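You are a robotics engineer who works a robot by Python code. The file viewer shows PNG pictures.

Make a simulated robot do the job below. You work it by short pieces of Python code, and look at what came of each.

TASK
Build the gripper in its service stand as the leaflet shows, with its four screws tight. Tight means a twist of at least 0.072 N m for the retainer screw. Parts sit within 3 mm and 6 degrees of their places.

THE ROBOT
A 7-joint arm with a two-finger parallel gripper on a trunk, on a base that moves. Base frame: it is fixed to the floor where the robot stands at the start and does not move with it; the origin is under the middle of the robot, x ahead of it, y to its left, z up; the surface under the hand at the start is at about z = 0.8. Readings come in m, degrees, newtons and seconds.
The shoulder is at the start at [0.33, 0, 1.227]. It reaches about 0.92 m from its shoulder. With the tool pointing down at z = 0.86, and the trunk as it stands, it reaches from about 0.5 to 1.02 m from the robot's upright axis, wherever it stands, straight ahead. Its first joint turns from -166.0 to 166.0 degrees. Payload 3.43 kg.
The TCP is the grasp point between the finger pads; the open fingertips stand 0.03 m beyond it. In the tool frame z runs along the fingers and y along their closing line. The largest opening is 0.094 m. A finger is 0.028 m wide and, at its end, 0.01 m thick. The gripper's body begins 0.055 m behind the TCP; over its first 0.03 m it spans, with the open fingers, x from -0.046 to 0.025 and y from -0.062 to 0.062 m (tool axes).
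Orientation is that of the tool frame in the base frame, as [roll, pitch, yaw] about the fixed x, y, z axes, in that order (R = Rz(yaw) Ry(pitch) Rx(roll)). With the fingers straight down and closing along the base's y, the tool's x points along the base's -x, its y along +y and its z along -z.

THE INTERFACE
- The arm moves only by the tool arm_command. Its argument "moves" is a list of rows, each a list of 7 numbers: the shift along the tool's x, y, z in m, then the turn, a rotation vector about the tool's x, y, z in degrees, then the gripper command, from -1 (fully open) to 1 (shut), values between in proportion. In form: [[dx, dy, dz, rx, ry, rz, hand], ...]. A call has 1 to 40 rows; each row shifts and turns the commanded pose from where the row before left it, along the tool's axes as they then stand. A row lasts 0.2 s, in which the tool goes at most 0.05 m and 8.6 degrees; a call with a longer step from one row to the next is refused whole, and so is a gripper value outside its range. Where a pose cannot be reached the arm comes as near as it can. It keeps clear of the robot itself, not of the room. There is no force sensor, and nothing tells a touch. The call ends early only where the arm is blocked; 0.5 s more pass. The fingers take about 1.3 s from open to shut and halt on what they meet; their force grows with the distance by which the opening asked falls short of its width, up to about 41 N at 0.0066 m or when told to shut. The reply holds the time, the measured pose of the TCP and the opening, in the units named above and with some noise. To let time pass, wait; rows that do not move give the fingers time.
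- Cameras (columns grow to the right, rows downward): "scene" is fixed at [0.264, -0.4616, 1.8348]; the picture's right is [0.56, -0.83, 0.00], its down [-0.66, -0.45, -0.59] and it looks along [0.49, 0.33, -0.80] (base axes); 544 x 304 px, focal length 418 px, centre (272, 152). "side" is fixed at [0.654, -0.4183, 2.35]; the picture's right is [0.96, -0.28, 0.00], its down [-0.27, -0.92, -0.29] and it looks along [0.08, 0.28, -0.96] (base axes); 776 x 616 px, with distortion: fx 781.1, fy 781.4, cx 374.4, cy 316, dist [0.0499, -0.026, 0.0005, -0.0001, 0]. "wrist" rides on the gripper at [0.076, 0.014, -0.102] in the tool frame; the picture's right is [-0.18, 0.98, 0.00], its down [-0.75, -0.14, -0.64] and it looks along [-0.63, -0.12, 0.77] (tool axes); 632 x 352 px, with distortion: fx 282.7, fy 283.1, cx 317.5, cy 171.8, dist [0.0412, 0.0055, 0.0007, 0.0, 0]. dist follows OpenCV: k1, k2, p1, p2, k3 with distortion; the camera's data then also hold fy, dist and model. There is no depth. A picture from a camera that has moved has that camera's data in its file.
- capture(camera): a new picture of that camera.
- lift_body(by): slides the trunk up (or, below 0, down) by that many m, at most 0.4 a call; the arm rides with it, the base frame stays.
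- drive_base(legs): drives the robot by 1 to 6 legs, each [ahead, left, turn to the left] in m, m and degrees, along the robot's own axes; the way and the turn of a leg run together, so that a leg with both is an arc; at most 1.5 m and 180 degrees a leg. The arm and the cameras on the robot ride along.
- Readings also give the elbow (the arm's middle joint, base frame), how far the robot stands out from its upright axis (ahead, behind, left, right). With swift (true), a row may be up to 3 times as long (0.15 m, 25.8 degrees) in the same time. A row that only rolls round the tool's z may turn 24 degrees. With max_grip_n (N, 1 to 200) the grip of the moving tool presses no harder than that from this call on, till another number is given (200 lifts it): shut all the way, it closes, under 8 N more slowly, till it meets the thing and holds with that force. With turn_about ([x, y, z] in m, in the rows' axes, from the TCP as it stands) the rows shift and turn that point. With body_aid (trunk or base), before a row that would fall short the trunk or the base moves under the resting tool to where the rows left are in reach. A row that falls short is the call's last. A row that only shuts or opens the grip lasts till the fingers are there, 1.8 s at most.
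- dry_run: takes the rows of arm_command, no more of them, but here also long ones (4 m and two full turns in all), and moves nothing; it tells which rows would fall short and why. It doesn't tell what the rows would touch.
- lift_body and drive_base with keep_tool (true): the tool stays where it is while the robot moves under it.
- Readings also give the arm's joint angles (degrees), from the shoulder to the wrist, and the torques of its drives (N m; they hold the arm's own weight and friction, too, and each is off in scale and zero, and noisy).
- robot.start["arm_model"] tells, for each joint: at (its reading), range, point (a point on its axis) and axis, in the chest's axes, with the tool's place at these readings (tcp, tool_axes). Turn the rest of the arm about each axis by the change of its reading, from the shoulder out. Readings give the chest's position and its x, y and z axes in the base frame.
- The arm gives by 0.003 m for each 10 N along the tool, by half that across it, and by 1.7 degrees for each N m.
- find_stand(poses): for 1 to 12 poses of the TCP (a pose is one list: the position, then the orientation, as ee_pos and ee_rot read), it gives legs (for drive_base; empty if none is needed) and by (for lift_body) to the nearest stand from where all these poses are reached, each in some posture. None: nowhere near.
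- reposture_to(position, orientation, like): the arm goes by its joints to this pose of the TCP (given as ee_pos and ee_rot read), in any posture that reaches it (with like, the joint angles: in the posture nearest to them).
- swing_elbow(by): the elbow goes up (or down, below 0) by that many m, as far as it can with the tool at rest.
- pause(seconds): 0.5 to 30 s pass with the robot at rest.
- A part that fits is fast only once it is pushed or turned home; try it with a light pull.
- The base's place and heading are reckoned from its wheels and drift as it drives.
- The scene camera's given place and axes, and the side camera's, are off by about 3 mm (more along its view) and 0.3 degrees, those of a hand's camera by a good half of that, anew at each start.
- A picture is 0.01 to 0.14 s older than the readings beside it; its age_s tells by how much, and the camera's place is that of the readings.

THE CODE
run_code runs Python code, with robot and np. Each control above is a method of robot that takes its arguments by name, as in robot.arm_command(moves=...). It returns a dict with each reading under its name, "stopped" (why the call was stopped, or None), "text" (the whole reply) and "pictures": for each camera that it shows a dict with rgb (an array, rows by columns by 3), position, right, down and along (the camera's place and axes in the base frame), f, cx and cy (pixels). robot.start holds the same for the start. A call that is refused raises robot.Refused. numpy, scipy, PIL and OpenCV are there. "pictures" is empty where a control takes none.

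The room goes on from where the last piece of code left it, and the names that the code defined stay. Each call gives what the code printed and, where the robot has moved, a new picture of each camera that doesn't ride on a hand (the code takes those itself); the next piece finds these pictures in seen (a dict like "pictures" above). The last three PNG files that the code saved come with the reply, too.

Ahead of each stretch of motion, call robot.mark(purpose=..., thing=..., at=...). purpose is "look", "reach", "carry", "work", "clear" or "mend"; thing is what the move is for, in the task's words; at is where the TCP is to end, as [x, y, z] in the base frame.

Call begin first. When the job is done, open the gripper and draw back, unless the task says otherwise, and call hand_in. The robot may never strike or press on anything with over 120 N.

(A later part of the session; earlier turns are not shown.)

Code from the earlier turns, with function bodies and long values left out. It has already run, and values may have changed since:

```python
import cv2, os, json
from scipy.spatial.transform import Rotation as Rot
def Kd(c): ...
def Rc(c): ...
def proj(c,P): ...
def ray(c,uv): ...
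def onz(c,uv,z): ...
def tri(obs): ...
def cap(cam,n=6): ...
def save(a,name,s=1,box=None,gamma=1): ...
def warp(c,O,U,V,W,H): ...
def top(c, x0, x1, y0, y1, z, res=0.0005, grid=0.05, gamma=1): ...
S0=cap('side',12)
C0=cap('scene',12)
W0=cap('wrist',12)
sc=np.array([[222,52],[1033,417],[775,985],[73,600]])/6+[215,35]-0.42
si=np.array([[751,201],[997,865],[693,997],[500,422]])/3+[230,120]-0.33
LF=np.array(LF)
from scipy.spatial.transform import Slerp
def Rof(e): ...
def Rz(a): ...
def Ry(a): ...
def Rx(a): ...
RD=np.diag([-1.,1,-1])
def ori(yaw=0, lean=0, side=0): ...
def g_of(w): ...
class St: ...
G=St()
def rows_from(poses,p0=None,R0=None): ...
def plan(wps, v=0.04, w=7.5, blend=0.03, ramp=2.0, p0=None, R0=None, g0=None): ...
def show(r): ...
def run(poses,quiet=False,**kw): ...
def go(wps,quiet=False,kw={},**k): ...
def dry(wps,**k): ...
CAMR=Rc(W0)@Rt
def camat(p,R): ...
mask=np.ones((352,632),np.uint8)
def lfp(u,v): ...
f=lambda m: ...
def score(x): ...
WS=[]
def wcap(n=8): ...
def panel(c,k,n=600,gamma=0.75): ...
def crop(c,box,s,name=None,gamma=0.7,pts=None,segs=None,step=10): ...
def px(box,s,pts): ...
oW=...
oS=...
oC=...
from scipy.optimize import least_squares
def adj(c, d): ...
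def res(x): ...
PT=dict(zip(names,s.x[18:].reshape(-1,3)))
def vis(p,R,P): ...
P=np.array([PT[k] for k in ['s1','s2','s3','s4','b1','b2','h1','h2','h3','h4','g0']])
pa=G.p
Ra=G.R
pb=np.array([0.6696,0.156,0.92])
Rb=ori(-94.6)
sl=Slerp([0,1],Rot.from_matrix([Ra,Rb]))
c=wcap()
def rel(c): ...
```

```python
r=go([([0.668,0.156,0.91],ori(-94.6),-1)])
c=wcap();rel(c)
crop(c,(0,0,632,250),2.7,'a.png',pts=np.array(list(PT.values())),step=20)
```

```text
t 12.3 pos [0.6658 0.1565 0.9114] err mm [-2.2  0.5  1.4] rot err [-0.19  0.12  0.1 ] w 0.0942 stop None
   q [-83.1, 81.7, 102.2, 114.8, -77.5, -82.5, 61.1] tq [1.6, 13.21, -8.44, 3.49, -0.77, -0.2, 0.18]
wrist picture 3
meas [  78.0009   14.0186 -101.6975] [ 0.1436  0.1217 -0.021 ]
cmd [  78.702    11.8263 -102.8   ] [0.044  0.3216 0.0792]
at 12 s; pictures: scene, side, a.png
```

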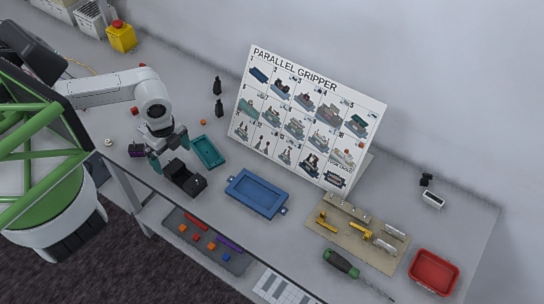

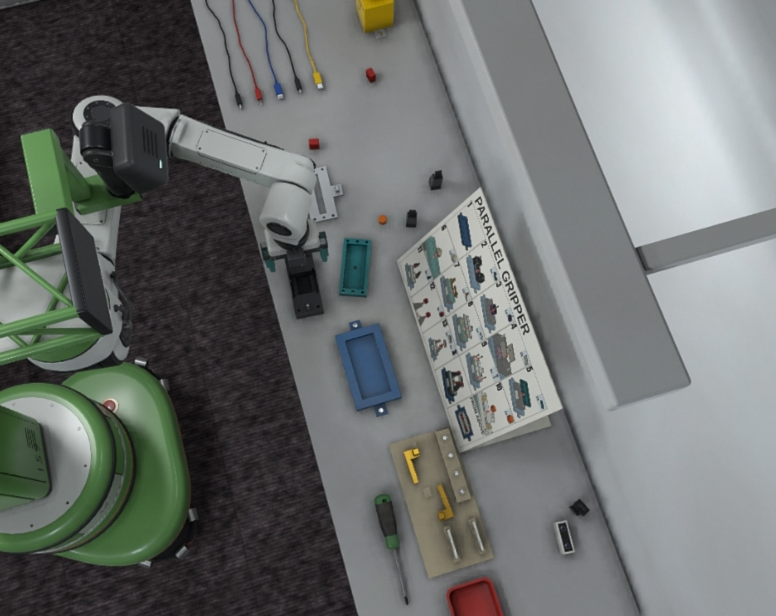

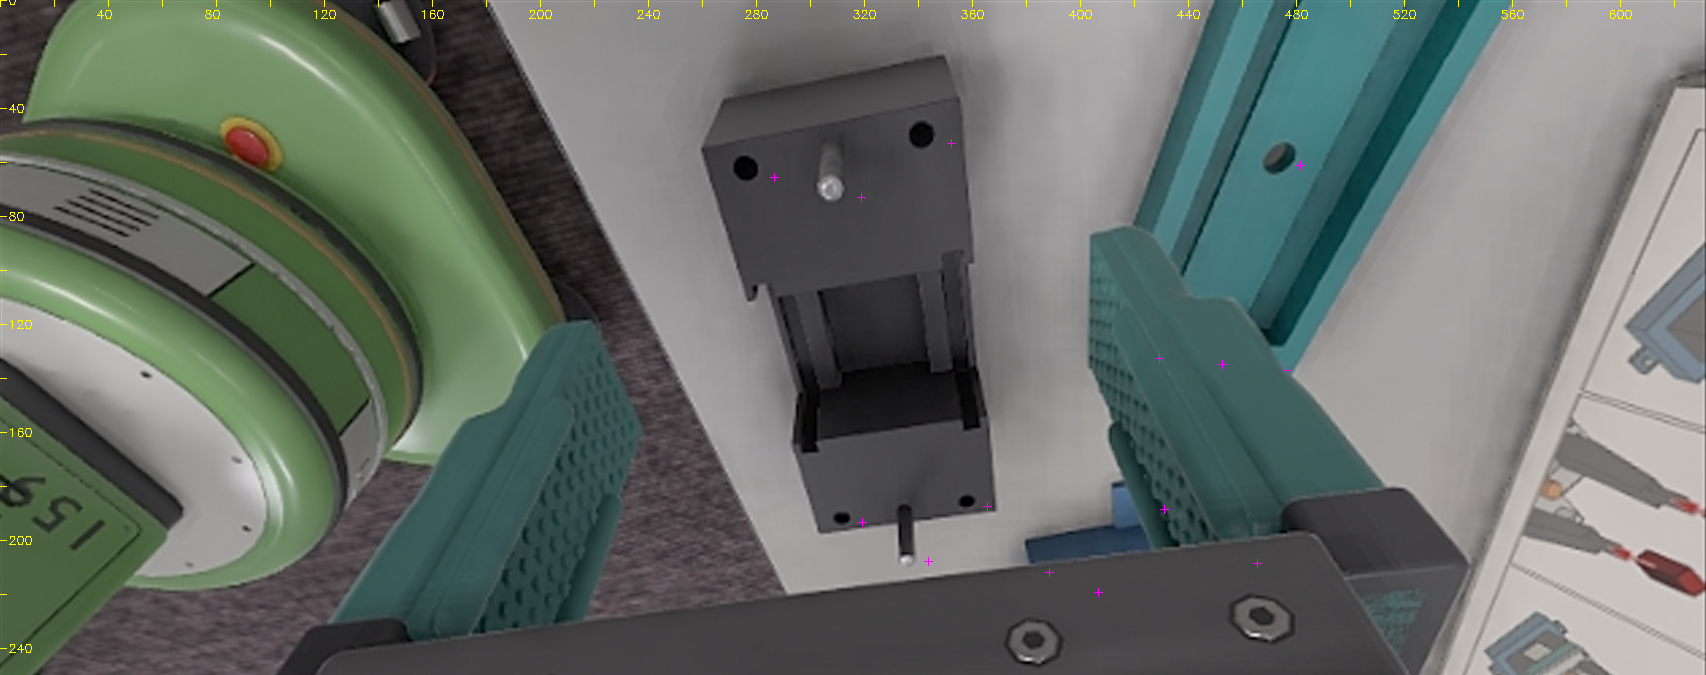

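```python
def gray(c): return np.asarray(c['rgb'],np.float32).mean(2)
def blob(c,uv,r,dark=True):
    g=gray(c); uv=np.array(uv,float)
    for it in range(4):
        x0,y0=int(round(uv[0])),int(round(uv[1])); R=int(np.ceil(r))+2
        ys,xs=np.mgrid[max(y0-R,0):y0+R+1,max(x0-R,0):x0+R+1]; a=g[ys,xs]; d=np.hypot(xs-uv[0],ys-uv[1])
        bg=np.median(a[(d>r-0.7)&(d<r+0.7)]); w_=(bg-a) if dark else (a-bg); mx=w_[d<r].max()
        w_=np.clip(w_/mx,0.15,0.75)-0.15; w_*=d<r
        uv=np.array([(w_*xs).sum(),(w_*ys).sum()])/w_.sum()
    return uv
o2=px((0,0),2.7,dict(h1=(453,84),h2=(624,137),p1=(532,150),g1=(849,63),g2=(901,104),g3=(948,141),s1=(664,547),s2=(785,552),s3=(704,341),s4=(853,364),o1=(624,563),o2=(809,573),o3=(663,295),o4=(908,336),b2=(797,271),hc1=(413,95),hc2=(654,167),t3=(664,269),t4=(902,311),L3=(1267,32)))
o3=px((0,0),2.7,dict(h1=(842,518),h2=(967,501),h3=(745,167),h4=(921,134),p1=(907,559),p2=(830,187),g0=(1279,158),hc1=(819,533),hc2=(996,510),hc3=(703,149),hc4=(959,97),hb3=(722,101),hb4=(944,56)))
oW.update(px((80,20),4.5,dict(hc1=(520,151),hc2=(586,326),hc4=(942,290),hb3=(922,76),t3=(481,329),L3=(921,642))))
for k in ['h1','h2','g1','g2','g3']: o2[k]=blob(WS[2],o2[k],6.5 if k[0]=='h' else 5.5)
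for k in ['h1','h2','h3','h4']: o3[k]=blob(WS[3],o3[k],7 if k in('h3','h4') else 5)
for k in ['h1','h2','h3','h4','g1','g2','g3','g4','g5','g6','r1','r2','r3','r4']:
    oW[k]=blob(W0,oW[k],3); oS[k]=blob(S0,oS[k],2.3)
oS['L3']=si[3]; oC['L3']=sc[3]
# leaflet matches between wrist views
U=(LF[1]-LF[0])/700;V=(LF[3]-LF[0])/500
def rect(c):
    m=dict(c); m['rgb']=cv2.erode(mask,np.ones((9,9),np.uint8),borderValue=0).astype(np.float32)
    return warp(c,LF[0],U,V,700,500).mean(2).astype(np.float32), warp(m,LF[0],U,V,700,500)>0.99
RC=[rect(c) for c in WS[:4]]
lo=[{} for i in range(4)]
for ref in (0,1):
    im,mk=RC[ref]; mk2=cv2.erode(mk.astype(np.uint8),np.ones((31,31),np.uint8),borderValue=0); mk2[:55]=0
    for n,(u,v) in enumerate(cv2.goodFeaturesToTrack(im,60,0.03,25,mask=mk2,blockSize=9).reshape(-1,2).astype(int)):
        T=im[v-14:v+15,u-14:u+15]
        for j in range(ref+1,4):
            if v<30 or u<30 or v>470 or u>670: continue
            sc_=cv2.matchTemplate(RC[j][0][v-29:v+30,u-29:u+30],T,cv2.TM_CCOEFF_NORMED); y,x=np.unravel_index(sc_.argmax(),sc_.shape)
            if sc_.max()<0.88 or min(x,y)==0 or max(x,y)==30 or not RC[j][1][v+y-29:v+y,u+x-29:u+x].all(): continue
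            dx=.5*(sc_[y,x-1]-sc_[y,x+1])/(sc_[y,x-1]-2*sc_[y,x]+sc_[y,x+1]);dy=.5*(sc_[y-1,x]-sc_[y+1,x])/(sc_[y-1,x]-2*sc_[y,x]+sc_[y+1,x])
            k='l%d_%d'%(ref,n); lo[ref][k]=proj(WS[ref],LF[0]+U*u+V*v)[0]; lo[j][k]=proj(WS[j],LF[0]+U*(u+x-15+dx)+V*(v+y-15+dy))[0]
print([len(l) for l in lo])
OBS=[(W0,oW),(WS[0],lo[0]),(WS[1],lo[1]),(WS[2],{**o2,**lo[2]}),(WS[3],{**o3,**lo[3]})]
def basecam(c,src):
    if src=='cam': return c
    o=dict(c); o.update(camat(*c[src])); return o
def BA(OBS,src,sp=0.001,sr=0.002,verbose=True):
    allo=OBS+[(S0,oS),(C0,oC)]
    names=sorted(k for k in set().union(*[set(o) for c,o in allo]) if sum(k in o for c,o in allo)>=2)
    P0=np.array([tri([(c,o[k]) for c,o in allo if k in o])[0] for k in names]); n=len(OBS)
    B=[basecam(c,src) for c,o in OBS]
    ix=[[i for i,k in enumerate(names) if k in o] for c,o in allo]; uv=[np.array([o[names[i]] for i in ii]) for (c,o),ii in zip(allo,ix)]
    isl=[i for i,k in enumerate(names) if k[0]=='l']
    def res(x):
        out=[x[0:3]/.002,x[3:6]/.004,x[6:9]/.003,x[9:12]/.005,x[12:15]/.003,x[15:18]/.005]; D=x[21:21+6*n].reshape(n,6); P=x[21+6*n:].reshape(-1,3)
        out+=[(D[:,:3]/sp).ravel(),(D[:,3:]/sr).ravel()]
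        cams=[adj(B[j],x[:6]+D[j]) for j in range(n)]+[adj(S0,x[6:12]),adj(C0,x[12:18])]
        for cc,ii,u in zip(cams,ix,uv): out.append(((proj(cc,P[ii])-u)/0.25).ravel())
        out.append((P[isl,0]-(x[18]+0.94+x[19]*P[isl,1]+(x[20]+0.577)*(P[isl,2]-0.93)))/0.0001)
        return np.concatenate(out)
    s=least_squares(res,np.r_[np.zeros(21+6*n),P0.ravel()],loss='soft_l1',x_scale=0.001,max_nfev=40)
    D=s.x[21:21+6*n].reshape(n,6); k6=[1000,1000,1000,57.3,57.3,57.3]
    if verbose: print(src,'cost',s.cost,'\n',np.round(s.x[:18].reshape(3,6)*k6,2),'\n',np.round(D*k6,2))
    return dict(zip(names,s.x[21+6*n:].reshape(-1,3))),s.x[:18].reshape(3,6),D
for src in('meas','cmd','cam'): PT,dd,D=BA(OBS,src)
for k in PT:
    if k[0]!='l': print(k,PT[k])
```

```text
[16, 30, 10, 11]
meas cost 33.29608576928417 
 [[ 3.46 -0.07 -3.   -0.09  0.1   0.11]
 [ 0.97  1.1   1.1  -0.13  0.06  0.12]
 [-1.96 -1.    1.27  0.02 -0.13 -0.17]] 
 [[ 0.85  0.14 -1.1  -0.02 -0.01 -0.14]
 [ 0.01 -0.22 -0.06  0.01  0.02  0.01]
 [-0.32 -0.59  0.08  0.01 -0.09  0.1 ]
 [ 0.02  0.96  0.49  0.03  0.03  0.06]
 [ 0.06 -0.13 -0.13 -0.06  0.07 -0.02]]
cmd cost 45.51136221466135 
 [[ 1.44 -0.43 -3.24 -0.12  0.11  0.05]
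 [ 1.12  0.62  1.95 -0.13  0.03  0.05]
 [-1.43 -0.71  0.79  0.02 -0.18 -0.02]] 
 [[ 1.42  0.18  0.21 -0.02  0.07  0.05]
 [-0.71 -0.05 -0.01  0.   -0.08  0.23]
 [ 0.03 -0.35 -0.48  0.11 -0.06  0.13]
 [ 0.64 -1.05 -0.17 -0.14  0.04 -0.17]
 [-0.6   1.9  -0.27 -0.03  0.11 -0.25]]
cam cost 32.978546962920376 
 [[ 3.33 -0.31 -2.83 -0.05  0.06 -0.02]
 [ 1.08  0.85  0.77 -0.09  0.06  0.07]
 [-2.16 -1.24  1.41  0.03 -0.16 -0.21]] 
 [[ 0.79  0.13 -1.52 -0.02  0.04 -0.07]
 [-0.16 -0.7   0.48  0.02 -0.01 -0.01]
 [-0.35  1.21 -0.9  -0.04 -0.01  0.04]
 [-0.14 -0.53  0.57  0.03 -0.02  0.07]
 [ 0.48  0.06  0.17  0.    0.02 -0.04]]
L3 [0.867  0.1289 0.8063]
b1 [ 0.7442 -0.1654  0.802 ]
b2 [0.7436 0.0169 0.8065]
g0 [0.7783 0.1379 0.8078]
g1 [0.7397 0.0927 0.816 ]
g2 [0.7582 0.0858 0.8164]
g3 [0.7769 0.0785 0.8161]
g4 [0.7795 0.197  0.8156]
g5 [0.7983 0.1901 0.8156]
g6 [0.817  0.1831 0.8156]
h1 [0.641  0.0704 0.8393]
h2 [0.6808 0.0672 0.8391]
h3 [0.6497 0.1818 0.8387]
h4 [0.6896 0.1788 0.8394]
hb3 [0.6415 0.1882 0.8022]
hc1 [0.6319 0.0652 0.8389]
hc2 [0.6892 0.0607 0.8388]
hc4 [0.6991 0.1832 0.8365]
m [0.6582 0.311  0.8656]
o1 [ 0.6978 -0.1545  0.8174]
o2 [ 0.7919 -0.1561  0.8161]
o3 [0.6977 0.0042 0.8168]
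p1 [0.661  0.0687 0.8599]
p2 [0.6698 0.18   0.8594]
r1 [0.7262 0.2684 0.8064]
r2 [0.746  0.2672 0.8065]
r3 [0.766  0.2659 0.8068]
r4 [0.7332 0.3806 0.8054]
s1 [ 0.7147 -0.1373  0.8191]
s2 [ 0.7741 -0.1371  0.8178]
s3 [ 0.7146 -0.0123  0.8178]
s4 [ 0.773  -0.0125  0.8181]
t3 [0.6975 0.0048 0.8019]
at 12 s; pictures: none, as the robot has not moved
```

```python
a=crop(WS[3],(180,100,260,200),8,gamma=0.8);b=crop(WS[3],(385,70,465,170),8,gamma=0.8)
save(np.hstack([a,b]),'a.png')
def toolcam(d,CAMp=CAMp):
    c=camat(np.zeros(3),np.eye(3)); return adj(c,d)
def ony(c,uv,y):
    r=ray(c,uv); return c['position']+r*((y-c['position'][1])/r[:,1])[:,None]
for d in (np.zeros(6),np.array([.00346,-.00007,-.003,-.09/57.3,.1/57.3,.11/57.3])):
    tc=toolcam(d); print(tc['position'])
    print(ony(tc,np.array([[1090,235],[1090,365]])/2.7,0.0471),ony(tc,np.array([[592,322],[641,430]])/2.7,-0.0471))
    print(onz(tc,np.array([[1090,235],[1090,365],[592,322],[641,430]])/2.7,0.03))
```

```text
[ 0.076  0.014 -0.102]
[[ 0.0063  0.0471  0.043 ]
 [-0.0232  0.0471  0.0415]] [[ 0.0158 -0.0471  0.0226]
 [-0.009  -0.0471  0.022 ]]
[[ 0.0125  0.0441  0.03  ]
 [-0.0153  0.0445  0.03  ]
 [ 0.0122 -0.0508  0.03  ]
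 [-0.0145 -0.051   0.03  ]]
[ 0.0773  0.0178 -0.1042]
[[ 0.0158  0.0471  0.0229]
 [-0.0101  0.0471  0.0216]] [[ 0.0129 -0.0471  0.0286]
 [-0.0136 -0.0471  0.028 ]]
[[ 0.0124  0.0487  0.03  ]
 [-0.016   0.0491  0.03  ]
 [ 0.0122 -0.0478  0.03  ]
 [-0.015  -0.0481  0.03  ]]
at 12 s; pictures: a.png
```

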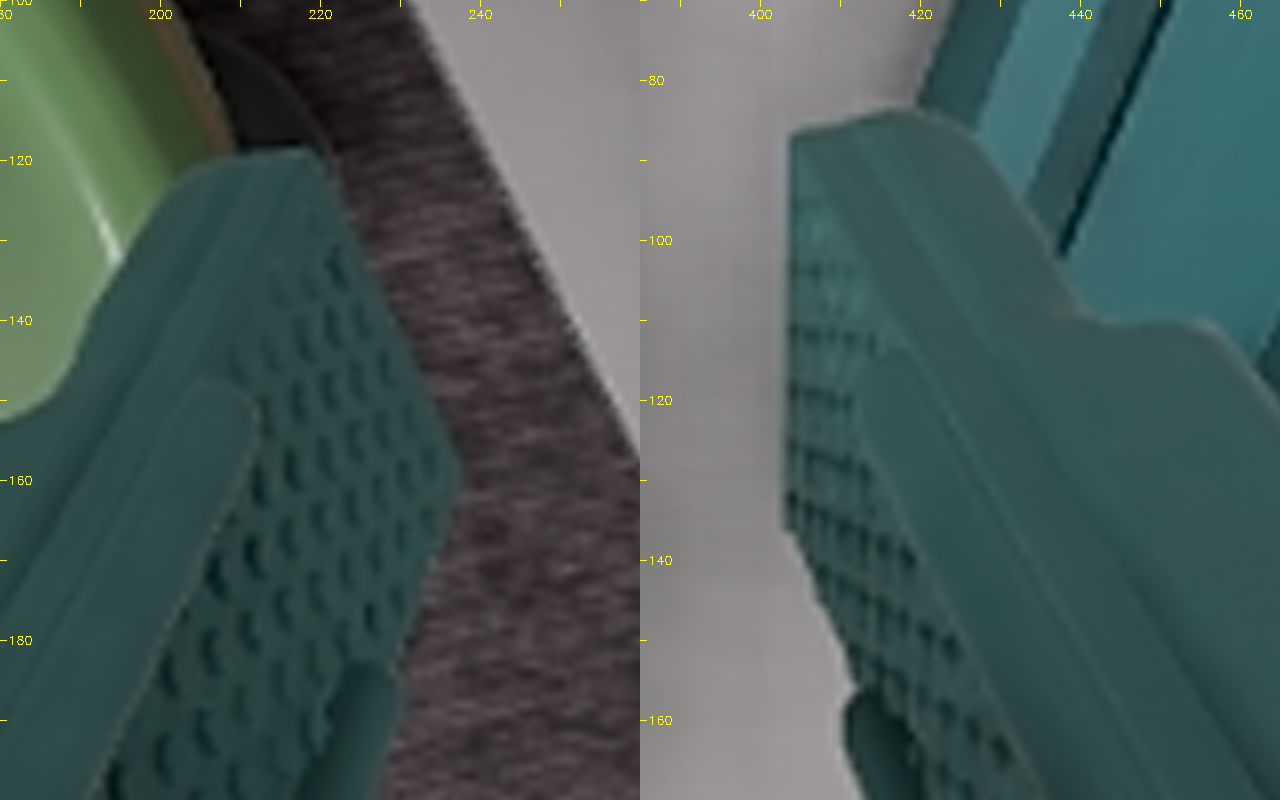

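```python
# calibration from both pose readings together
def avgcam(c):
    m=camat(*c['meas']); o=dict(c); o['position']=(np.array(c['raw']['position'] if 'raw' in c else c['position'])+m['position'])/2
    M=Rot.from_matrix([Rc(c['raw'] if 'raw' in c else c),Rc(m)]).mean().as_matrix(); o['right'],o['down'],o['along']=M; return o
def basecam(c,src): return avgcam(c)
PT,dd,D=BA(OBS,'avg',sp=0.0007,sr=0.0012)
tc=toolcam(dd[0]); print(tc['position'])
tips=np.array([[403.7,86.5],[403,136.5],[219.5,118.7],[237.8,159.5]])
for z in(0.026,0.028,0.03): print(onz(tc,tips,z).ravel())
for k in ['h1','h2','h3','h4','hb3','t3','s1','s2','s3','s4']: print(k,PT[k])
```

```text
avg cost 63.513588108358285 
 [[ 1.9   0.05 -1.66 -0.01  0.06 -0.03]
 [ 0.71  0.8   1.18 -0.12  0.04  0.01]
 [-1.84 -0.54  0.01  0.02 -0.17 -0.01]] 
 [[ 0.81  0.24 -0.49 -0.02 -0.    0.07]
 [-0.64 -1.15  0.14  0.02 -0.01 -0.  ]
 [-1.48 -0.75 -0.77  0.01 -0.03  0.04]
 [ 0.68  0.22  0.33 -0.02 -0.02  0.04]
 [ 1.12  1.46  0.16  0.    0.13 -0.23]]
[ 0.0767  0.0161 -0.1033]
[ 0.0147  0.0457  0.026  -0.0136  0.0457  0.026   0.0144 -0.047   0.026  -0.0123 -0.0473  0.026 ]
[ 0.0138  0.0462  0.028  -0.015   0.0462  0.028   0.0134 -0.048   0.028  -0.0136 -0.0483  0.028 ]
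[ 0.0128  0.0466  0.03   -0.0163  0.0466  0.03    0.0125 -0.0489  0.03   -0.015  -0.0493  0.03  ]
h1 [0.6404 0.0693 0.8409]
h2 [0.6799 0.0661 0.8406]
h3 [0.6489 0.18   0.8418]
h4 [0.6883 0.1772 0.8424]
hb3 [0.6411 0.1868 0.808 ]
t3 [0.6961 0.0059 0.8064]
s1 [ 0.7137 -0.138   0.8198]
s2 [ 0.7729 -0.1378  0.8185]
s3 [ 0.7135 -0.013   0.8192]
s4 [ 0.7716 -0.0135  0.819 ]
at 12 s; pictures: none, as the robot has not moved
```

```python
def BA(OBS,src,sp=0.001,sr=0.002,verbose=True,fixed=None):
    allo=OBS+(fixed or [(S0,oS),(C0,oC)])
    names=sorted(k for k in set().union(*[set(o) for c,o in allo]) if sum(k in o for c,o in allo)>=2)
    P0=np.array([tri([(c,o[k]) for c,o in allo if k in o])[0] for k in names]); n=len(OBS)
    B=[basecam(c,src) for c,o in OBS]
    ix=[[i for i,k in enumerate(names) if k in o] for c,o in allo]; uv=[np.array([o[names[i]] for i in ii]) for (c,o),ii in zip(allo,ix)]
    isl=[i for i,k in enumerate(names) if k[0]=='l']
    def res(x):
        x=x*1e-3
        out=[x[0:3]/.002,x[3:6]/.004,x[6:9]/.003,x[9:12]/.005,x[12:15]/.003,x[15:18]/.005]; D=x[23:23+6*n].reshape(n,6); P=x[23+6*n:].reshape(-1,3)
        out+=[(D[:,:3]/sp).ravel(),(D[:,3:]/sr).ravel()]
        cams=[adj(B[j],x[:6]+D[j]) for j in range(n)]+[adj(S0,x[6:12]),adj(C0,x[12:18])]
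        for cc,ii,u in zip(cams,ix,uv):
            e=(proj(cc,P[ii])-u).ravel()/0.25; out.append(e/(1+e*e/6)**.25)
        out.append((P[isl,0]-(x[18]+0.94+x[19]*P[isl,1]+(x[20]+0.577)*(P[isl,2]-0.93)))/0.0002)
        wx=0.0138+x[21];zt=0.03+x[22]
        out.append((proj(toolcam(x[:6]),[[wx,.0471,zt],[-wx,.0471,zt],[wx,-.0471,zt],[-wx,-.0471,zt]])-tips).ravel()/0.7); out.append([x[22]/0.002])
        return np.concatenate(out)
    s=least_squares(res,np.r_[np.zeros(23+6*n),P0.ravel()*1000],method='lm'); x=s.x*1e-3
    D=x[23:23+6*n].reshape(n,6); k6=[1000,1000,1000,57.3,57.3,57.3]
    if verbose: print(src,'cost',s.cost,'tip',0.0138+x[21],0.03+x[22],'\n',np.round(x[:18].reshape(3,6)*k6,2),'\n',np.round(D*k6,2))
    return dict(zip(names,x[23+6*n:].reshape(-1,3))),x[:18].reshape(3,6),D
PT,dd,D=BA(OBS,'avg',sp=0.0007,sr=0.0012)
tc=toolcam(dd[0]); print(tc['position'])
for k in ['h1','h2','h3','h4','hb3','t3','s1','s2','s3','s4']: print(k,PT[k])
```

```text
avg cost 43.68659546919474 tip 0.013984807401347223 0.02782017284647502 
 [[ 2.69 -0.41 -2.39 -0.08  0.13 -0.01]
 [ 1.22  0.64  2.12 -0.13  0.05  0.05]
 [-1.83 -1.27  2.    0.   -0.16 -0.21]] 
 [[ 0.75  0.02 -1.09 -0.01  0.01 -0.06]
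 [ 0.12 -0.64  0.04  0.03  0.02  0.  ]
 [-0.31  0.08 -0.52 -0.01 -0.03  0.05]
 [ 0.27  0.08  0.54  0.01 -0.    0.07]
 [ 0.73  0.19  0.2  -0.03  0.05 -0.04]]
[ 0.0773  0.017  -0.1036]
h1 [0.6408 0.0695 0.8395]
h2 [0.6805 0.0663 0.8393]
h3 [0.6494 0.1807 0.8391]
h4 [0.6892 0.1777 0.8398]
hb3 [0.6412 0.1871 0.8028]
t3 [0.6972 0.004  0.8022]
s1 [ 0.7144 -0.1379  0.8192]
s2 [ 0.7738 -0.1377  0.818 ]
s3 [ 0.7143 -0.013   0.8181]
s4 [ 0.7725 -0.0132  0.8183]
at 12 s; pictures: none, as the robot has not moved
```

```python
DW=dd[0].copy(); SC=adj(S0,dd[1]); CC=adj(C0,dd[2]); TC=toolcam(DW); ZT=0.802; TIP=0.028
def calib(c):
    if 'raw' not in c: c['raw']={k:c[k] for k in('position','right','down','along')}
    a=adj(avgcam(c),DW)
    for k in('position','right','down','along'): c[k]=a[k]
    R=Rc(c).T@Rc(TC); c['tool']=(c['position']-R@TC['position'],R); return c
G.off=np.zeros(3);G.Roff=np.eye(3)
def wcap(n=6,upd=True):
    c=cap('wrist',n); c['cmd']=(G.p.copy(),G.R.copy()); c['meas']=(np.array(G.last['ee_pos']),Rof(G.last['ee_rot'])); c['width']=G.last['width']; WS.append(c); calib(c)
    p,R=c['tool']
    if upd: G.off=G.p-p; G.Roff=G.R@R.T
    print('pic',len(WS)-1,'tool',p,'cmd-true mm',np.round((G.p-p)*1000,1),'deg',np.round(Rot.from_matrix(G.R@R.T).as_rotvec(degrees=True),2),'ori',np.round(Rot.from_matrix(R@RD).as_rotvec(degrees=True),2))
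    return c
for c in [W0]+WS:
    calib(c); p,R=c['tool']; print(np.round((c['cmd'][0]-p)*1000,1),np.round(Rot.from_matrix(c['cmd'][1]@R.T).as_rotvec(degrees=True),2))
c=WS[3]; G.off=G.p-c['tool'][0]; G.Roff=G.R@c['tool'][1].T
def T(p,R=None,g=None,v=None):
    w=(None if p is None else np.array(p,float)+G.off,None if R is None else G.Roff@R,g)
    return w if v is None else w+(v,)
def fix(cam,n=8):
    c=cap(cam,n); b=SC if cam=='side' else CC
    for k in('position','right','down','along'): c[k]=b[k]
    return c
def grip(g,n=1,**kw): return run([(G.p.copy(),G.R.copy(),g)]*n,**kw)
H=onz(c,[o3[k] for k in('h1','h2','h3','h4')],0.8394); hc=H.mean(0); u=(H[2]+H[3]-H[0]-H[1]);u/=np.linalg.norm(u); hy=-np.degrees(np.arctan2(u[0],u[1])); print(H,hc,hy)
pg=hc+u*0.037; pg[2]=ZT+0.016+TIP
robot.mark(purpose='reach',thing='housing',at=list(pg))
go([T(pg,ori(-90+hy),g_of(0.074))],v=0.025)
grip(1)
c=wcap()
crop(c,(130,0,520,240),4,'a.png',step=20,gamma=0.6)
```

```text
[-0.4 -0.9  0.2] [ 0. -0. -0.]
[-0.3 -0.4 -0.9] [-0.08 -0.3   0.17]
[ 0.5 -1.8 -0.4] [ 0.07 -0.34  0.07]
[ 1.  -2.3  0.1] [ 0.42 -0.03 -0.22]
[ 2.  -1.4 -1.3] [ 0.26 -0.05 -0.09]
[[0.6399 0.0701 0.8394]
 [0.6796 0.0671 0.8394]
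 [0.6488 0.1814 0.8394]
 [0.6885 0.1781 0.8394]] [0.6642 0.1242 0.8394] -4.574508641174905
t 14.1 pos [0.6664 0.1603 0.8448] err mm [-2.8  0.6  0.1] rot err [-0.27 -0.05  0.16] w 0.0785 stop None
   q [-83.2, 76.3, 108.0, 110.3, -70.4, -78.4, 63.2] tq [0.83, 12.7, -8.08, 4.26, -0.89, -0.24, 0.09]
t 15.3 pos [0.6661 0.1601 0.8446] err mm [-3.1  0.4 -0.1] rot err [-0.27 -0.05  0.16] w 0.0578 stop None
   q [-83.2, 76.2, 108.0, 110.3, -70.4, -78.4, 63.2] tq [0.69, 13.08, -7.46, 4.2, -0.63, -0.11, 0.13]
pic 4 tool [0.6664 0.1605 0.8449] cmd-true mm [ 2.7 -0.9 -0.2] deg [ 0.33  0.13 -0.16] ori [  0.1  -0.2 -94.5]
at 15 s; pictures: scene, side, a.png
```

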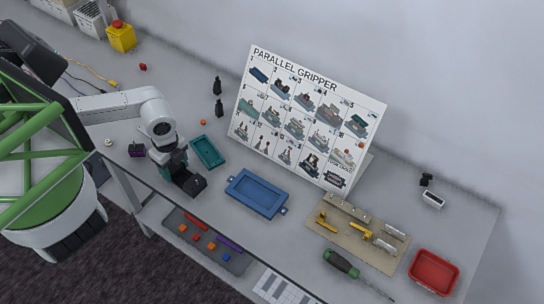

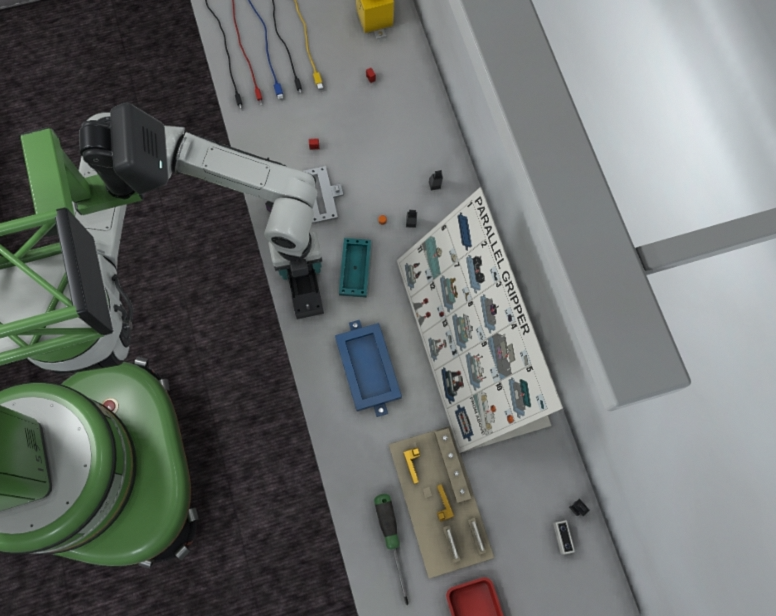

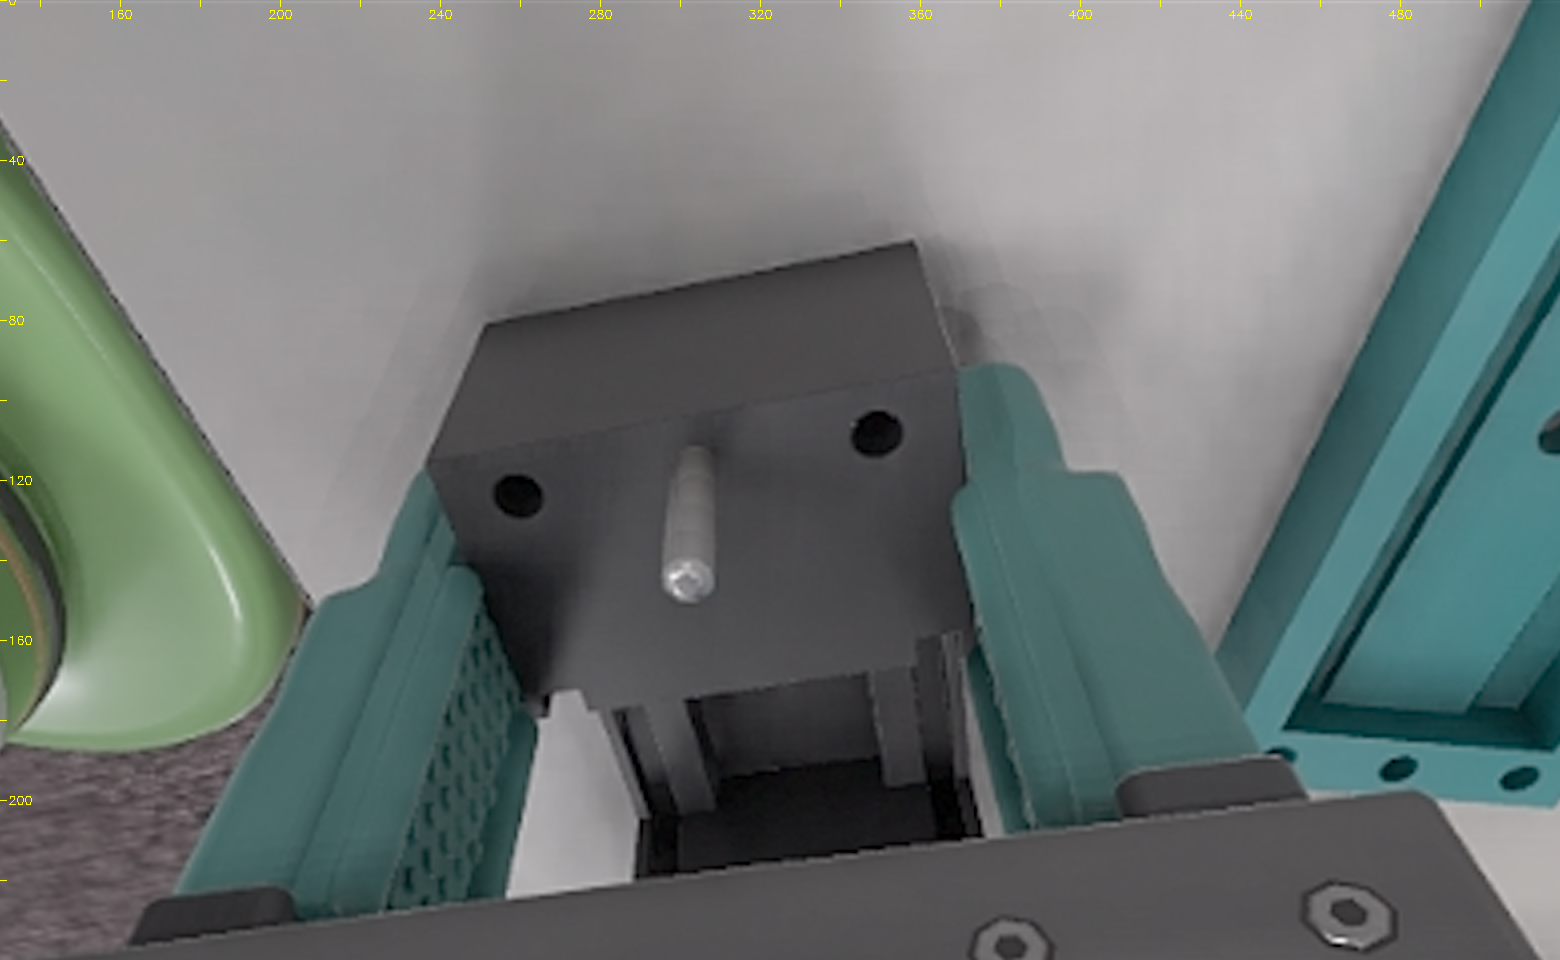

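```python
ph=np.array([0.7437,-0.0755+0.037,ZT+0.016+TIP+0.016+0.006])
robot.mark(purpose='carry',thing='housing',at=[ph[0],ph[1],0.851])
p0=G.p-G.off
go([T(p0+[0.002,-0.004,0.04],None,1,0.025),T(ph+[-0.005,0.012,0.018],ori(-90),1),T(ph,ori(-90),1,0.015)])
c=wcap()
crop(c,(130,0,520,240),4,'a.png',step=20,gamma=0.6)
```

```text
t 17.7 pos [ 0.7465 -0.0373  0.8683] err mm [0.1 2.1 0.5] rot err [-0.33  0.07  0.06] w 0.0578 stop None
   q [-50.3, 72.5, 98.8, 103.4, -71.0, -85.9, 34.9] tq [0.97, 13.41, -9.26, 3.83, -0.82, -0.15, 0.11]
pic 5 tool [ 0.747  -0.0369  0.8683] cmd-true mm [-0.5 -2.4 -0.5] deg [ 0.35  0.07 -0.07] ori [ -0.06   0.03 -90.09]
at 18 s; pictures: scene, side, a.png
```

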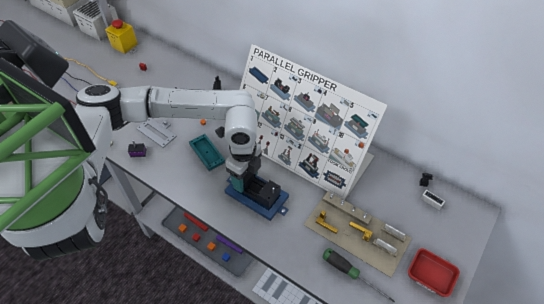

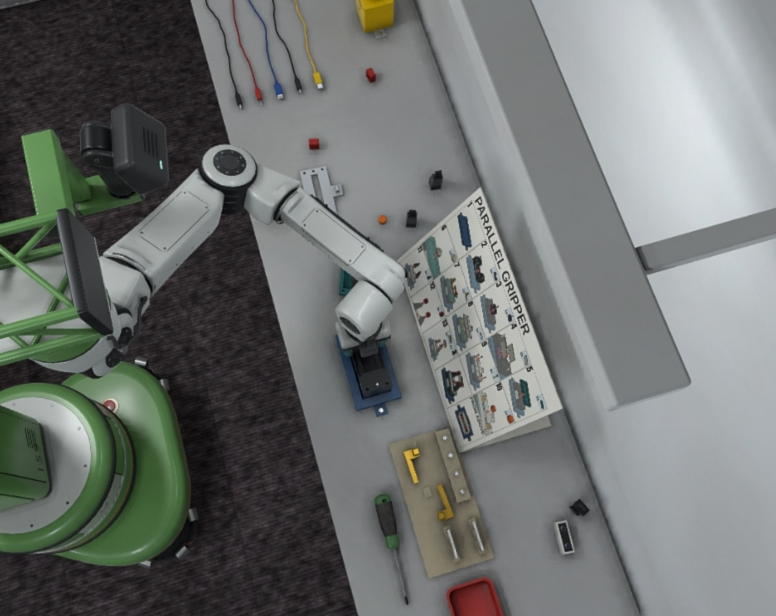

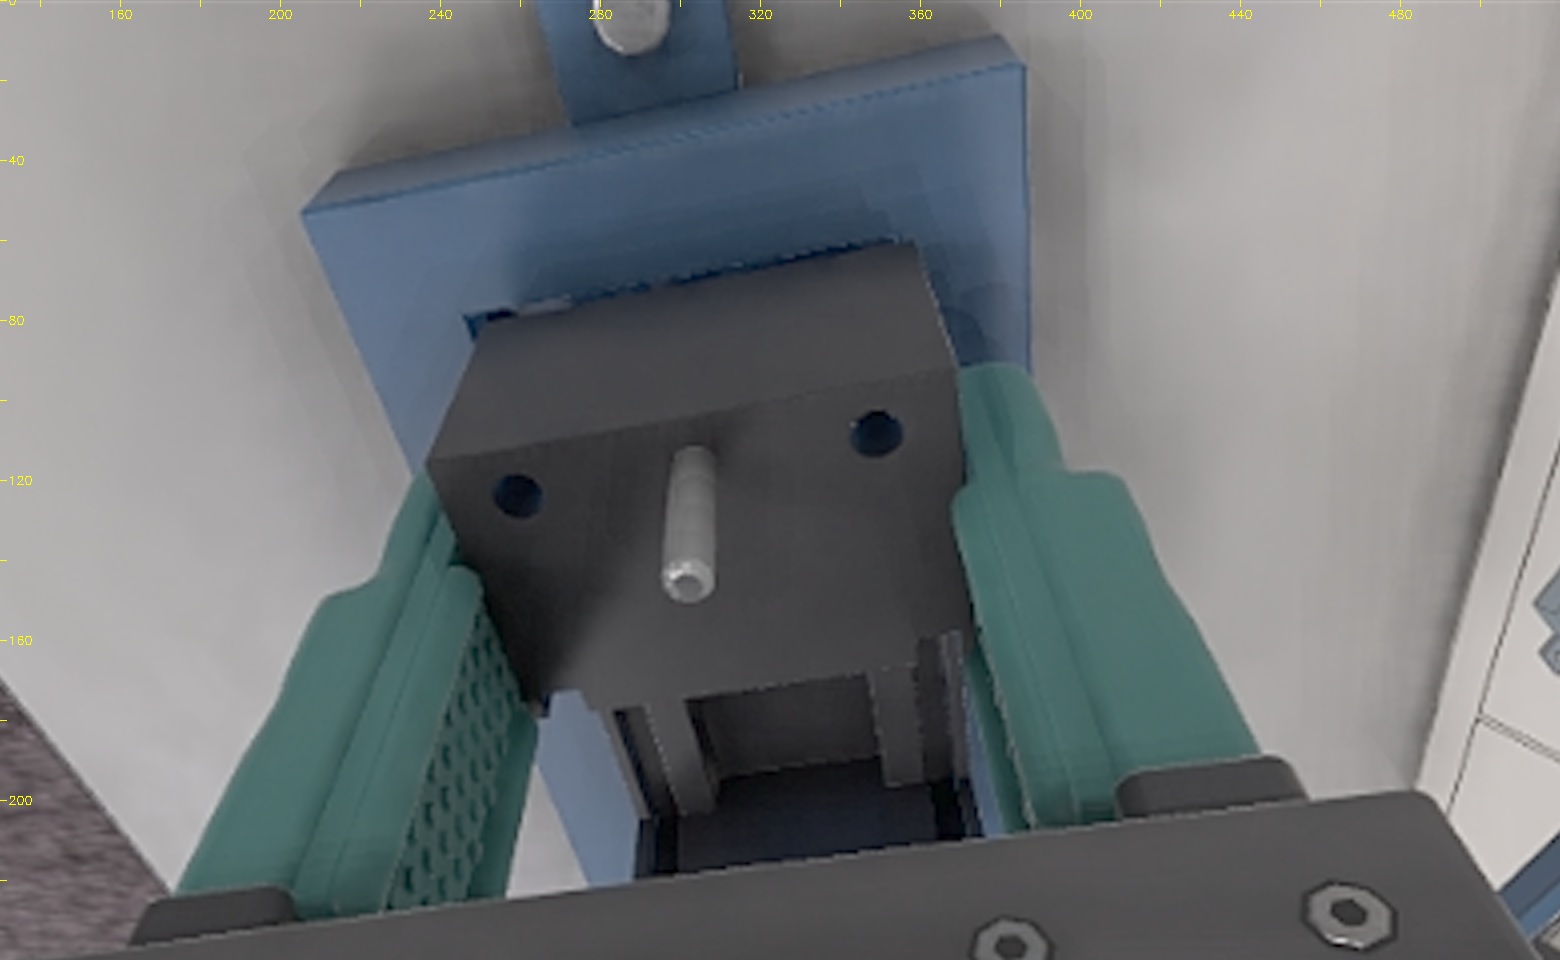

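```python
from scipy.ndimage import map_coordinates, gaussian_filter1d
def findedge(c,uv,n,rng_,thr=2.0):
    ts=np.arange(-rng_-1.5,rng_+1.51,0.25); img=np.asarray(c['rgb'],np.float32)
    t=np.stack([-n[:,1],n[:,0]],1); prof=0
    for o in(-1,0,1):
        X=uv[:,None,:]+ts[None,:,None]*n[:,None,:]+o*t[:,None,:]
        prof=prof+np.stack([map_coordinates(img[...,k],[X[...,1],X[...,0]],order=1,mode='nearest') for k in range(3)],-1)/3
    g=np.linalg.norm(gaussian_filter1d(prof,2.5,axis=1,order=1),axis=2)*4/1.73
    gw=g*np.exp(-0.5*(ts/(rng_*1.2))**2); gw[:,:6]=0;gw[:,-6:]=0
    i=gw.argmax(1); k=np.arange(len(i))
    for it in range(4):
        i=np.where(g[k,i+1]>g[k,i],i+1,np.where(g[k,i-1]>g[k,i],i-1,i)); i=np.clip(i,1,len(ts)-2)
    a,b,d=g[k,i-1],g[k,i],g[k,i+1]
    ok=(b>=a)&(b>=d)&(b>thr)&(np.abs(ts[i])<=rng_)
    off=ts[i]+0.25*0.5*(a-d)/np.minimum(a-2*b+d,-1e-6)
    return uv+n*off[:,None],ok
def efit(views,x0,prior,rngs=(5,3,1.5,1.5),thr=2.0,verbose=True,sp=3.0):
    # views: list of (camera or function of x, function x -> segments, mask or None)
    x=np.array(x0,float); x0=x.copy(); prior=np.array(prior,float)
    for rg in rngs:
        data=[]
        for cf,sf,mk in views:
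            c=cf(x) if callable(cf) else cf; Hh,Ww=c['rgb'].shape[:2]; S=np.array(sf(x)); I=[];Tt=[]
            for j,(A,B) in enumerate(S):
                L=np.linalg.norm(np.diff(proj(c,[A,B]),axis=0)); m=max(1,min(int(L/sp),80)); I+=[j]*m; Tt+=list((np.arange(m)+.5)/m)
            I=np.array(I);Tt=np.array(Tt)[:,None]; P=S[I,0]*(1-Tt)+S[I,1]*Tt
            uv=proj(c,P); d=proj(c,P+(S[I,1]-S[I,0])*1e-3)-uv; d/=np.linalg.norm(d,axis=1,keepdims=True); n=np.stack([-d[:,1],d[:,0]],1)
            e,ok=findedge(c,uv,n,rg,thr); ok&=(uv[:,0]>2)&(uv[:,0]<Ww-3)&(uv[:,1]>2)&(uv[:,1]<Hh-3)
            if mk is not None:
                ii=np.clip(uv,0,[Ww-1,Hh-1]).astype(int); ok&=mk[ii[:,1],ii[:,0]]>0
            data.append((I[ok],Tt[ok],e[ok],n[ok]))
        def res(z,raw=False):
            xx=x0+z*prior; out=[]
            for (cf,sf,mk),(I,Tt,e,n) in zip(views,data):
                c=cf(xx) if callable(cf) else cf; S=np.array(sf(xx))
                out.append(((proj(c,S[I,0]*(1-Tt)+S[I,1]*Tt)-e)*n).sum(1))
            if raw: return out
            e=np.concatenate(out)/0.4; return np.r_[e/(1+e*e)**.3,z]
        s=least_squares(res,(x-x0)/prior,method='lm',diff_step=None); x=x0+s.x*prior
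    if verbose:
        sd=np.sqrt(np.diag(np.linalg.inv(s.jac.T@s.jac)))*prior
        print('fit',np.round(x,4),'\n  sd',np.round(sd,4),'n',[len(o) for o in res(s.x,True)],'med',[round(float(np.median(np.abs(o))),2) for o in res(s.x,True)])
    return x
def place(segs,p,yaw=0,rx=0,ry=0):
    return np.array(segs,float)@(Rz(yaw)@Ry(ry)@Rx(rx)).T+np.array(p)
def rectsegs(a,b,z,which='xXyY',cx=0,cy=0):
    d={'x':[(cx-a,cy-b,z),(cx-a,cy+b,z)],'X':[(cx+a,cy-b,z),(cx+a,cy+b,z)],'y':[(cx-a,cy-b,z),(cx+a,cy-b,z)],'Y':[(cx-a,cy+b,z),(cx+a,cy+b,z)]}
    return [d[k] for k in which]
def circ(cx,cy,z,r,n=12,a0=0,a1=360):
    a=np.radians(np.linspace(a0,a1,n+1)); P=np.stack([cx+r*np.cos(a),cy+r*np.sin(a),z+0*a],1); return [(P[i],P[i+1]) for i in range(n)]
def polymask(polys,s=1,o=(0,0),inv=False):
    m=np.zeros((352,632),np.uint8)
    for p in polys: cv2.fillPoly(m,[np.round(np.array(p)/s+o).astype(np.int32)],1)
    return 1-m if inv else m
maskE=cv2.erode(mask,np.ones((7,7),np.uint8))
def stand(x,which='all'):
    S=rectsegs(x[4],x[5],0)+rectsegs(x[6],x[7],0)+rectsegs(x[4],x[5],-x[8],'Y')
    return place(S,x[:3],x[3])
x0=[0.7437,-0.0755,0.818,0,0.047,0.080,0.0295,0.0625,0.016,0,0,0]
m5=polymask([[(100,0),(1200,0),(1200,355),(965,355),(925,232),(455,310),(410,460),(100,460)],[(500,770),(570,770),(600,880),(500,880)]],4,(130,0))
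def sh(c,d): o=dict(c); o['position']=c['position']+np.array(d); return o
xs=efit([(lambda x:sh(WS[2],x[9:12]),stand,maskE),(WS[5],stand,m5)],x0,[.003,.003,.002,1,.002,.002,.001,.001,.001,.001,.001,.001])
def hous(x):
    a,b,h=x[6],x[7],x[8]
    S=rectsegs(a,b,0,'Y')+[[(a,b,0),(a,b,h)],[(-a,b,0),(-a,b,h)],[(-a,b,h),(-a,0.022,h)],[(-0.02,x[9],h),(0.02,x[9],h)]]+rectsegs(a,b,h,'Y')
    for sx in(-1,1): S+=circ(sx*0.02,0.056,h,x[10])
    return place(S,x[:3],*x[3:6])
def hous3(x):
    a,b,h=x[6],x[7],x[8]
    S=rectsegs(a,b,0,'Y')+rectsegs(a,b,h,'y')+[[(a,b,0),(a,b,h)],[(-a,b,0),(-a,b,h)]]
    for sx in(-1,1):
        for sy in(-1,1): S+=circ(sx*0.02,sy*0.056,h,x[10],8)+[[(sx*a,sy*b,h),(sx*a,sy*0.022,h)]]
    S+=[[(-0.02,x[9],h),(0.02,x[9],h)],[(-0.02,-x[9],h),(0.02,-x[9],h)]]
    return place(S,x[:3],*x[3:6])
xh3=efit([(WS[3],hous3,maskE)],[0.6642,0.1242,0.802,-4.57,0,0,0.029,0.062,0.037,0.0215,0.0026],[.003,.003,.002,1,.2,.2,.0002,.002,.002,.002,.001])
p=WS[5]['tool'][0]
xh=efit([(WS[5],hous,None)],np.r_[p[0],p[1]-0.037,p[2]-0.043,0,0,0,xh3[6:]],[.003,.003,.002,1,.2,.2,.0001,.0001,.0003,.0003,.0003])
a=crop(WS[5],(190,0,420,240),4,None,step=20,gamma=0.6,segs=list(stand(xs))+list(hous(xh)))
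b=crop(WS[3],(240,0,400,240),4,None,step=20,gamma=0.6,segs=list(hous3(xh3)))
save(np.hstack([a,b]),'a.png')
```

```text
fit [ 0.7439 -0.0769  0.8172  0.1006  0.0471  0.0798  0.0301  0.0633  0.0169  0.0007 -0.0004 -0.0003] 
  sd [0.0001 0.0006 0.0008 0.0372 0.0003 0.0004 0.0002 0.0003 0.0002 0.0004 0.0006 0.0005] n [209, 169] med [0.09, 0.19]
fit [ 0.6642  0.1237  0.8    -4.557   0.0344  0.0763  0.0289  0.0618  0.0386  0.0237  0.0029] 
  sd [0.0001 0.0002 0.0007 0.0456 0.1099 0.1436 0.0001 0.0001 0.0006 0.0001 0.0001] n [190] med [0.08]
fit [ 0.7473 -0.0735  0.8224  0.409   0.4936  0.0391  0.0288  0.0619  0.0396  0.0236  0.0028] 
  sd [0.0002 0.0002 0.0004 0.101  0.118  0.1459 0.0001 0.0001 0.0002 0.0001 0.0001] n [157] med [0.18]
at 18 s; pictures: a.png
```

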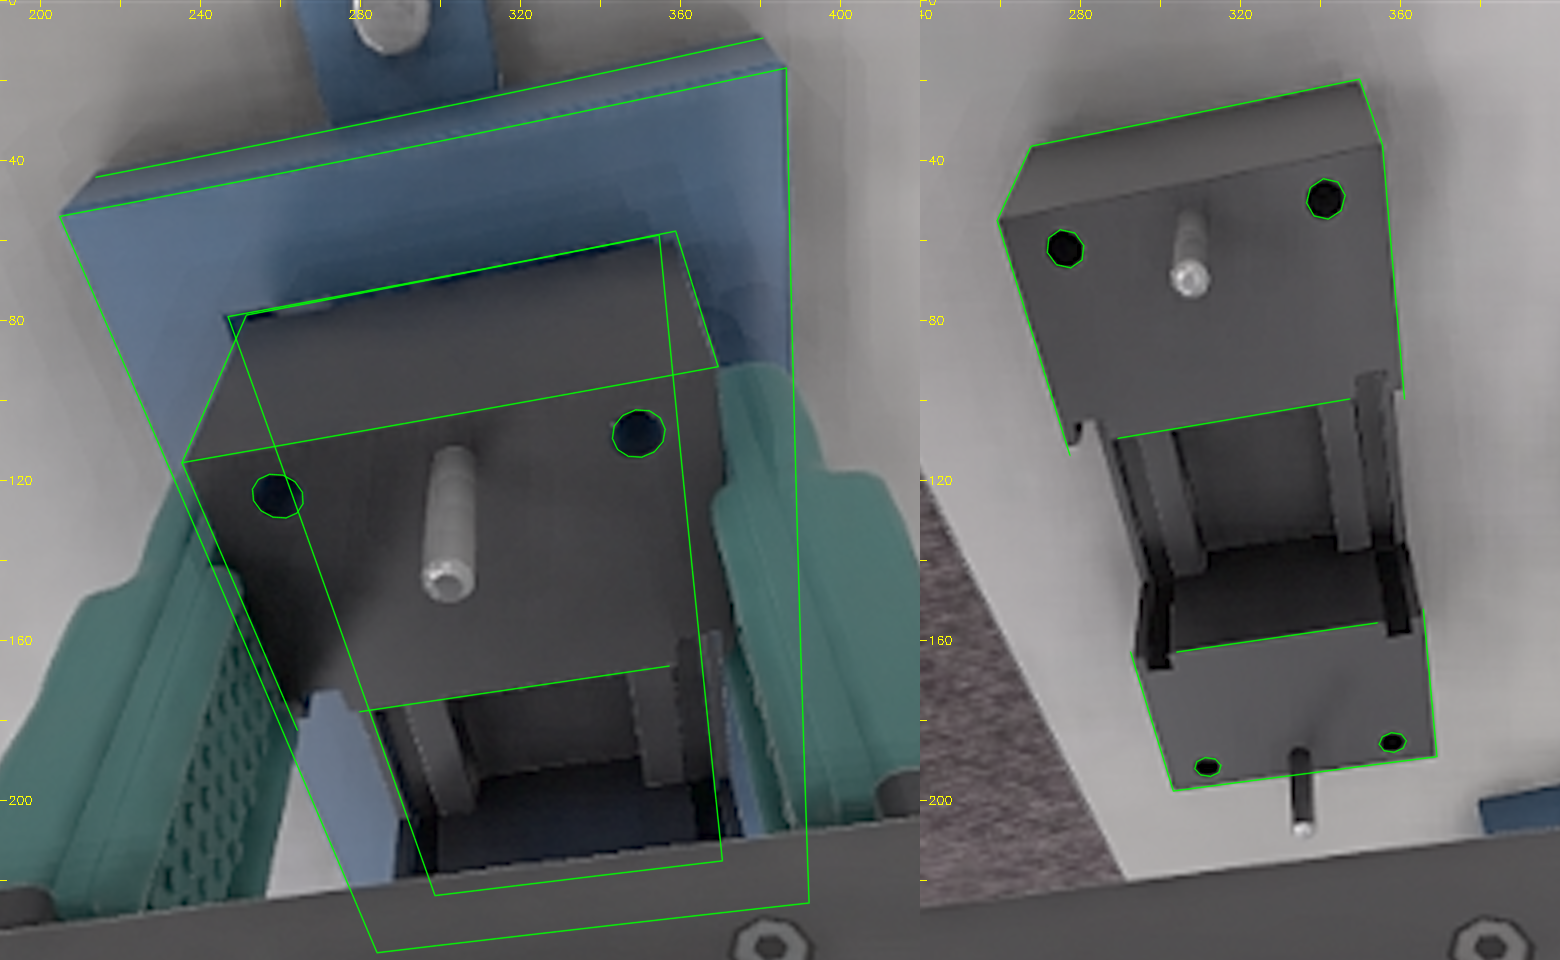

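```python
p=WS[4]['tool'][0]
xh=efit([(WS[4],hous,None)],np.r_[xh3[:6],xh3[6:]],[.003,.003,.002,1,.2,.2,.0001,.0001,.0003,.0003,.0003])
def pose_of(x): return np.array(x[:3]),Rz(x[3])@Ry(x[5] if len(x)>5 else 0)@Rx(x[4] if len(x)>4 else 0)
def intool(c,P):  p,R=c['tool']; return R.T@(P[0]-p),R.T@P[1]
def inbase(c,I):  p,R=c['tool']; return p+R@I[0],R@I[1]
def toolfor(P,I): R=P[1]@I[1].T; return P[0]-R@I[0],R
def ang(R): return np.round(Rot.from_matrix(R).as_rotvec(degrees=True),2)
Ih=intool(WS[4],pose_of(xh)); print(Ih[0],ang(Ih[1]@ori(-90)))
Pn=inbase(WS[5],Ih); print('housing now',Pn[0],ang(Pn[1]))
XS=xs.copy()
p,R=toolfor((np.array([xs[0],xs[1],xs[2]+0.002]),Rz(xs[3])),Ih); print(p,ang(R@RD))
go([T(p,R)],ramp=1)
c=wcap()
def refit_stand(c,mk):
    pr=np.array([.003,.003,.002,.5]); f=lambda x:stand(np.r_[x,XS[4:]])
    return efit([(c,f,mk)],XS[:4],pr)
m5=polymask([[(100,0),(1200,0),(1200,355),(965,355),(925,232),(455,310),(410,460),(100,460)],[(500,770),(570,770),(600,880),(500,880)]],4,(130,0))
x=refit_stand(c,m5); Pn=inbase(c,Ih); print('housing - pocket mm',(Pn[0]-x[:3])*1000,ang(Pn[1]))
crop(c,(190,0,420,240),4,'a.png',step=20,gamma=0.6,segs=list(stand(np.r_[x,XS[4:]]))[:4])
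```

```text
fit [ 0.6634  0.123   0.7997 -4.213  -0.1992 -0.0167  0.0288  0.0619  0.0385  0.0237  0.0029] 
  sd [0.0001 0.0001 0.0003 0.0966 0.118  0.1246 0.0001 0.0001 0.0002 0.0001 0.    ] n [157] med [0.13]
[-0.0376 -0.0002  0.0452] [ 0.17 -0.14 -0.29]
housing now [ 0.7467 -0.0746  0.8231] [-0.16  0.23  0.19]
[ 0.744  -0.0393  0.8645] [  0.25  -0.02 -90.19]
t 18.4 pos [ 0.7431 -0.0418  0.8638] err mm [-0.4 -0.  -0.3] rot err [-0.49  0.3   0.16] w 0.0578 stop None
   q [-50.0, 72.2, 99.1, 103.7, -70.6, -85.9, 34.3] tq [0.96, 13.44, -9.06, 4.54, -0.86, -0.1, 0.09]
pic 6 tool [ 0.7435 -0.0415  0.8645] cmd-true mm [-0.  -0.3 -0.5] deg [ 0.56 -0.22 -0.12] ori [ -0.15   0.05 -90.13]
fit [ 0.7432 -0.0782  0.8165  0.1552] 
  sd [0.0001 0.     0.0001 0.0426] n [203] med [0.31]
housing - pocket mm [ 0.0238 -1.0005  2.8321] [-0.21  0.3   0.15]
at 18 s; pictures: scene, side, a.png
```

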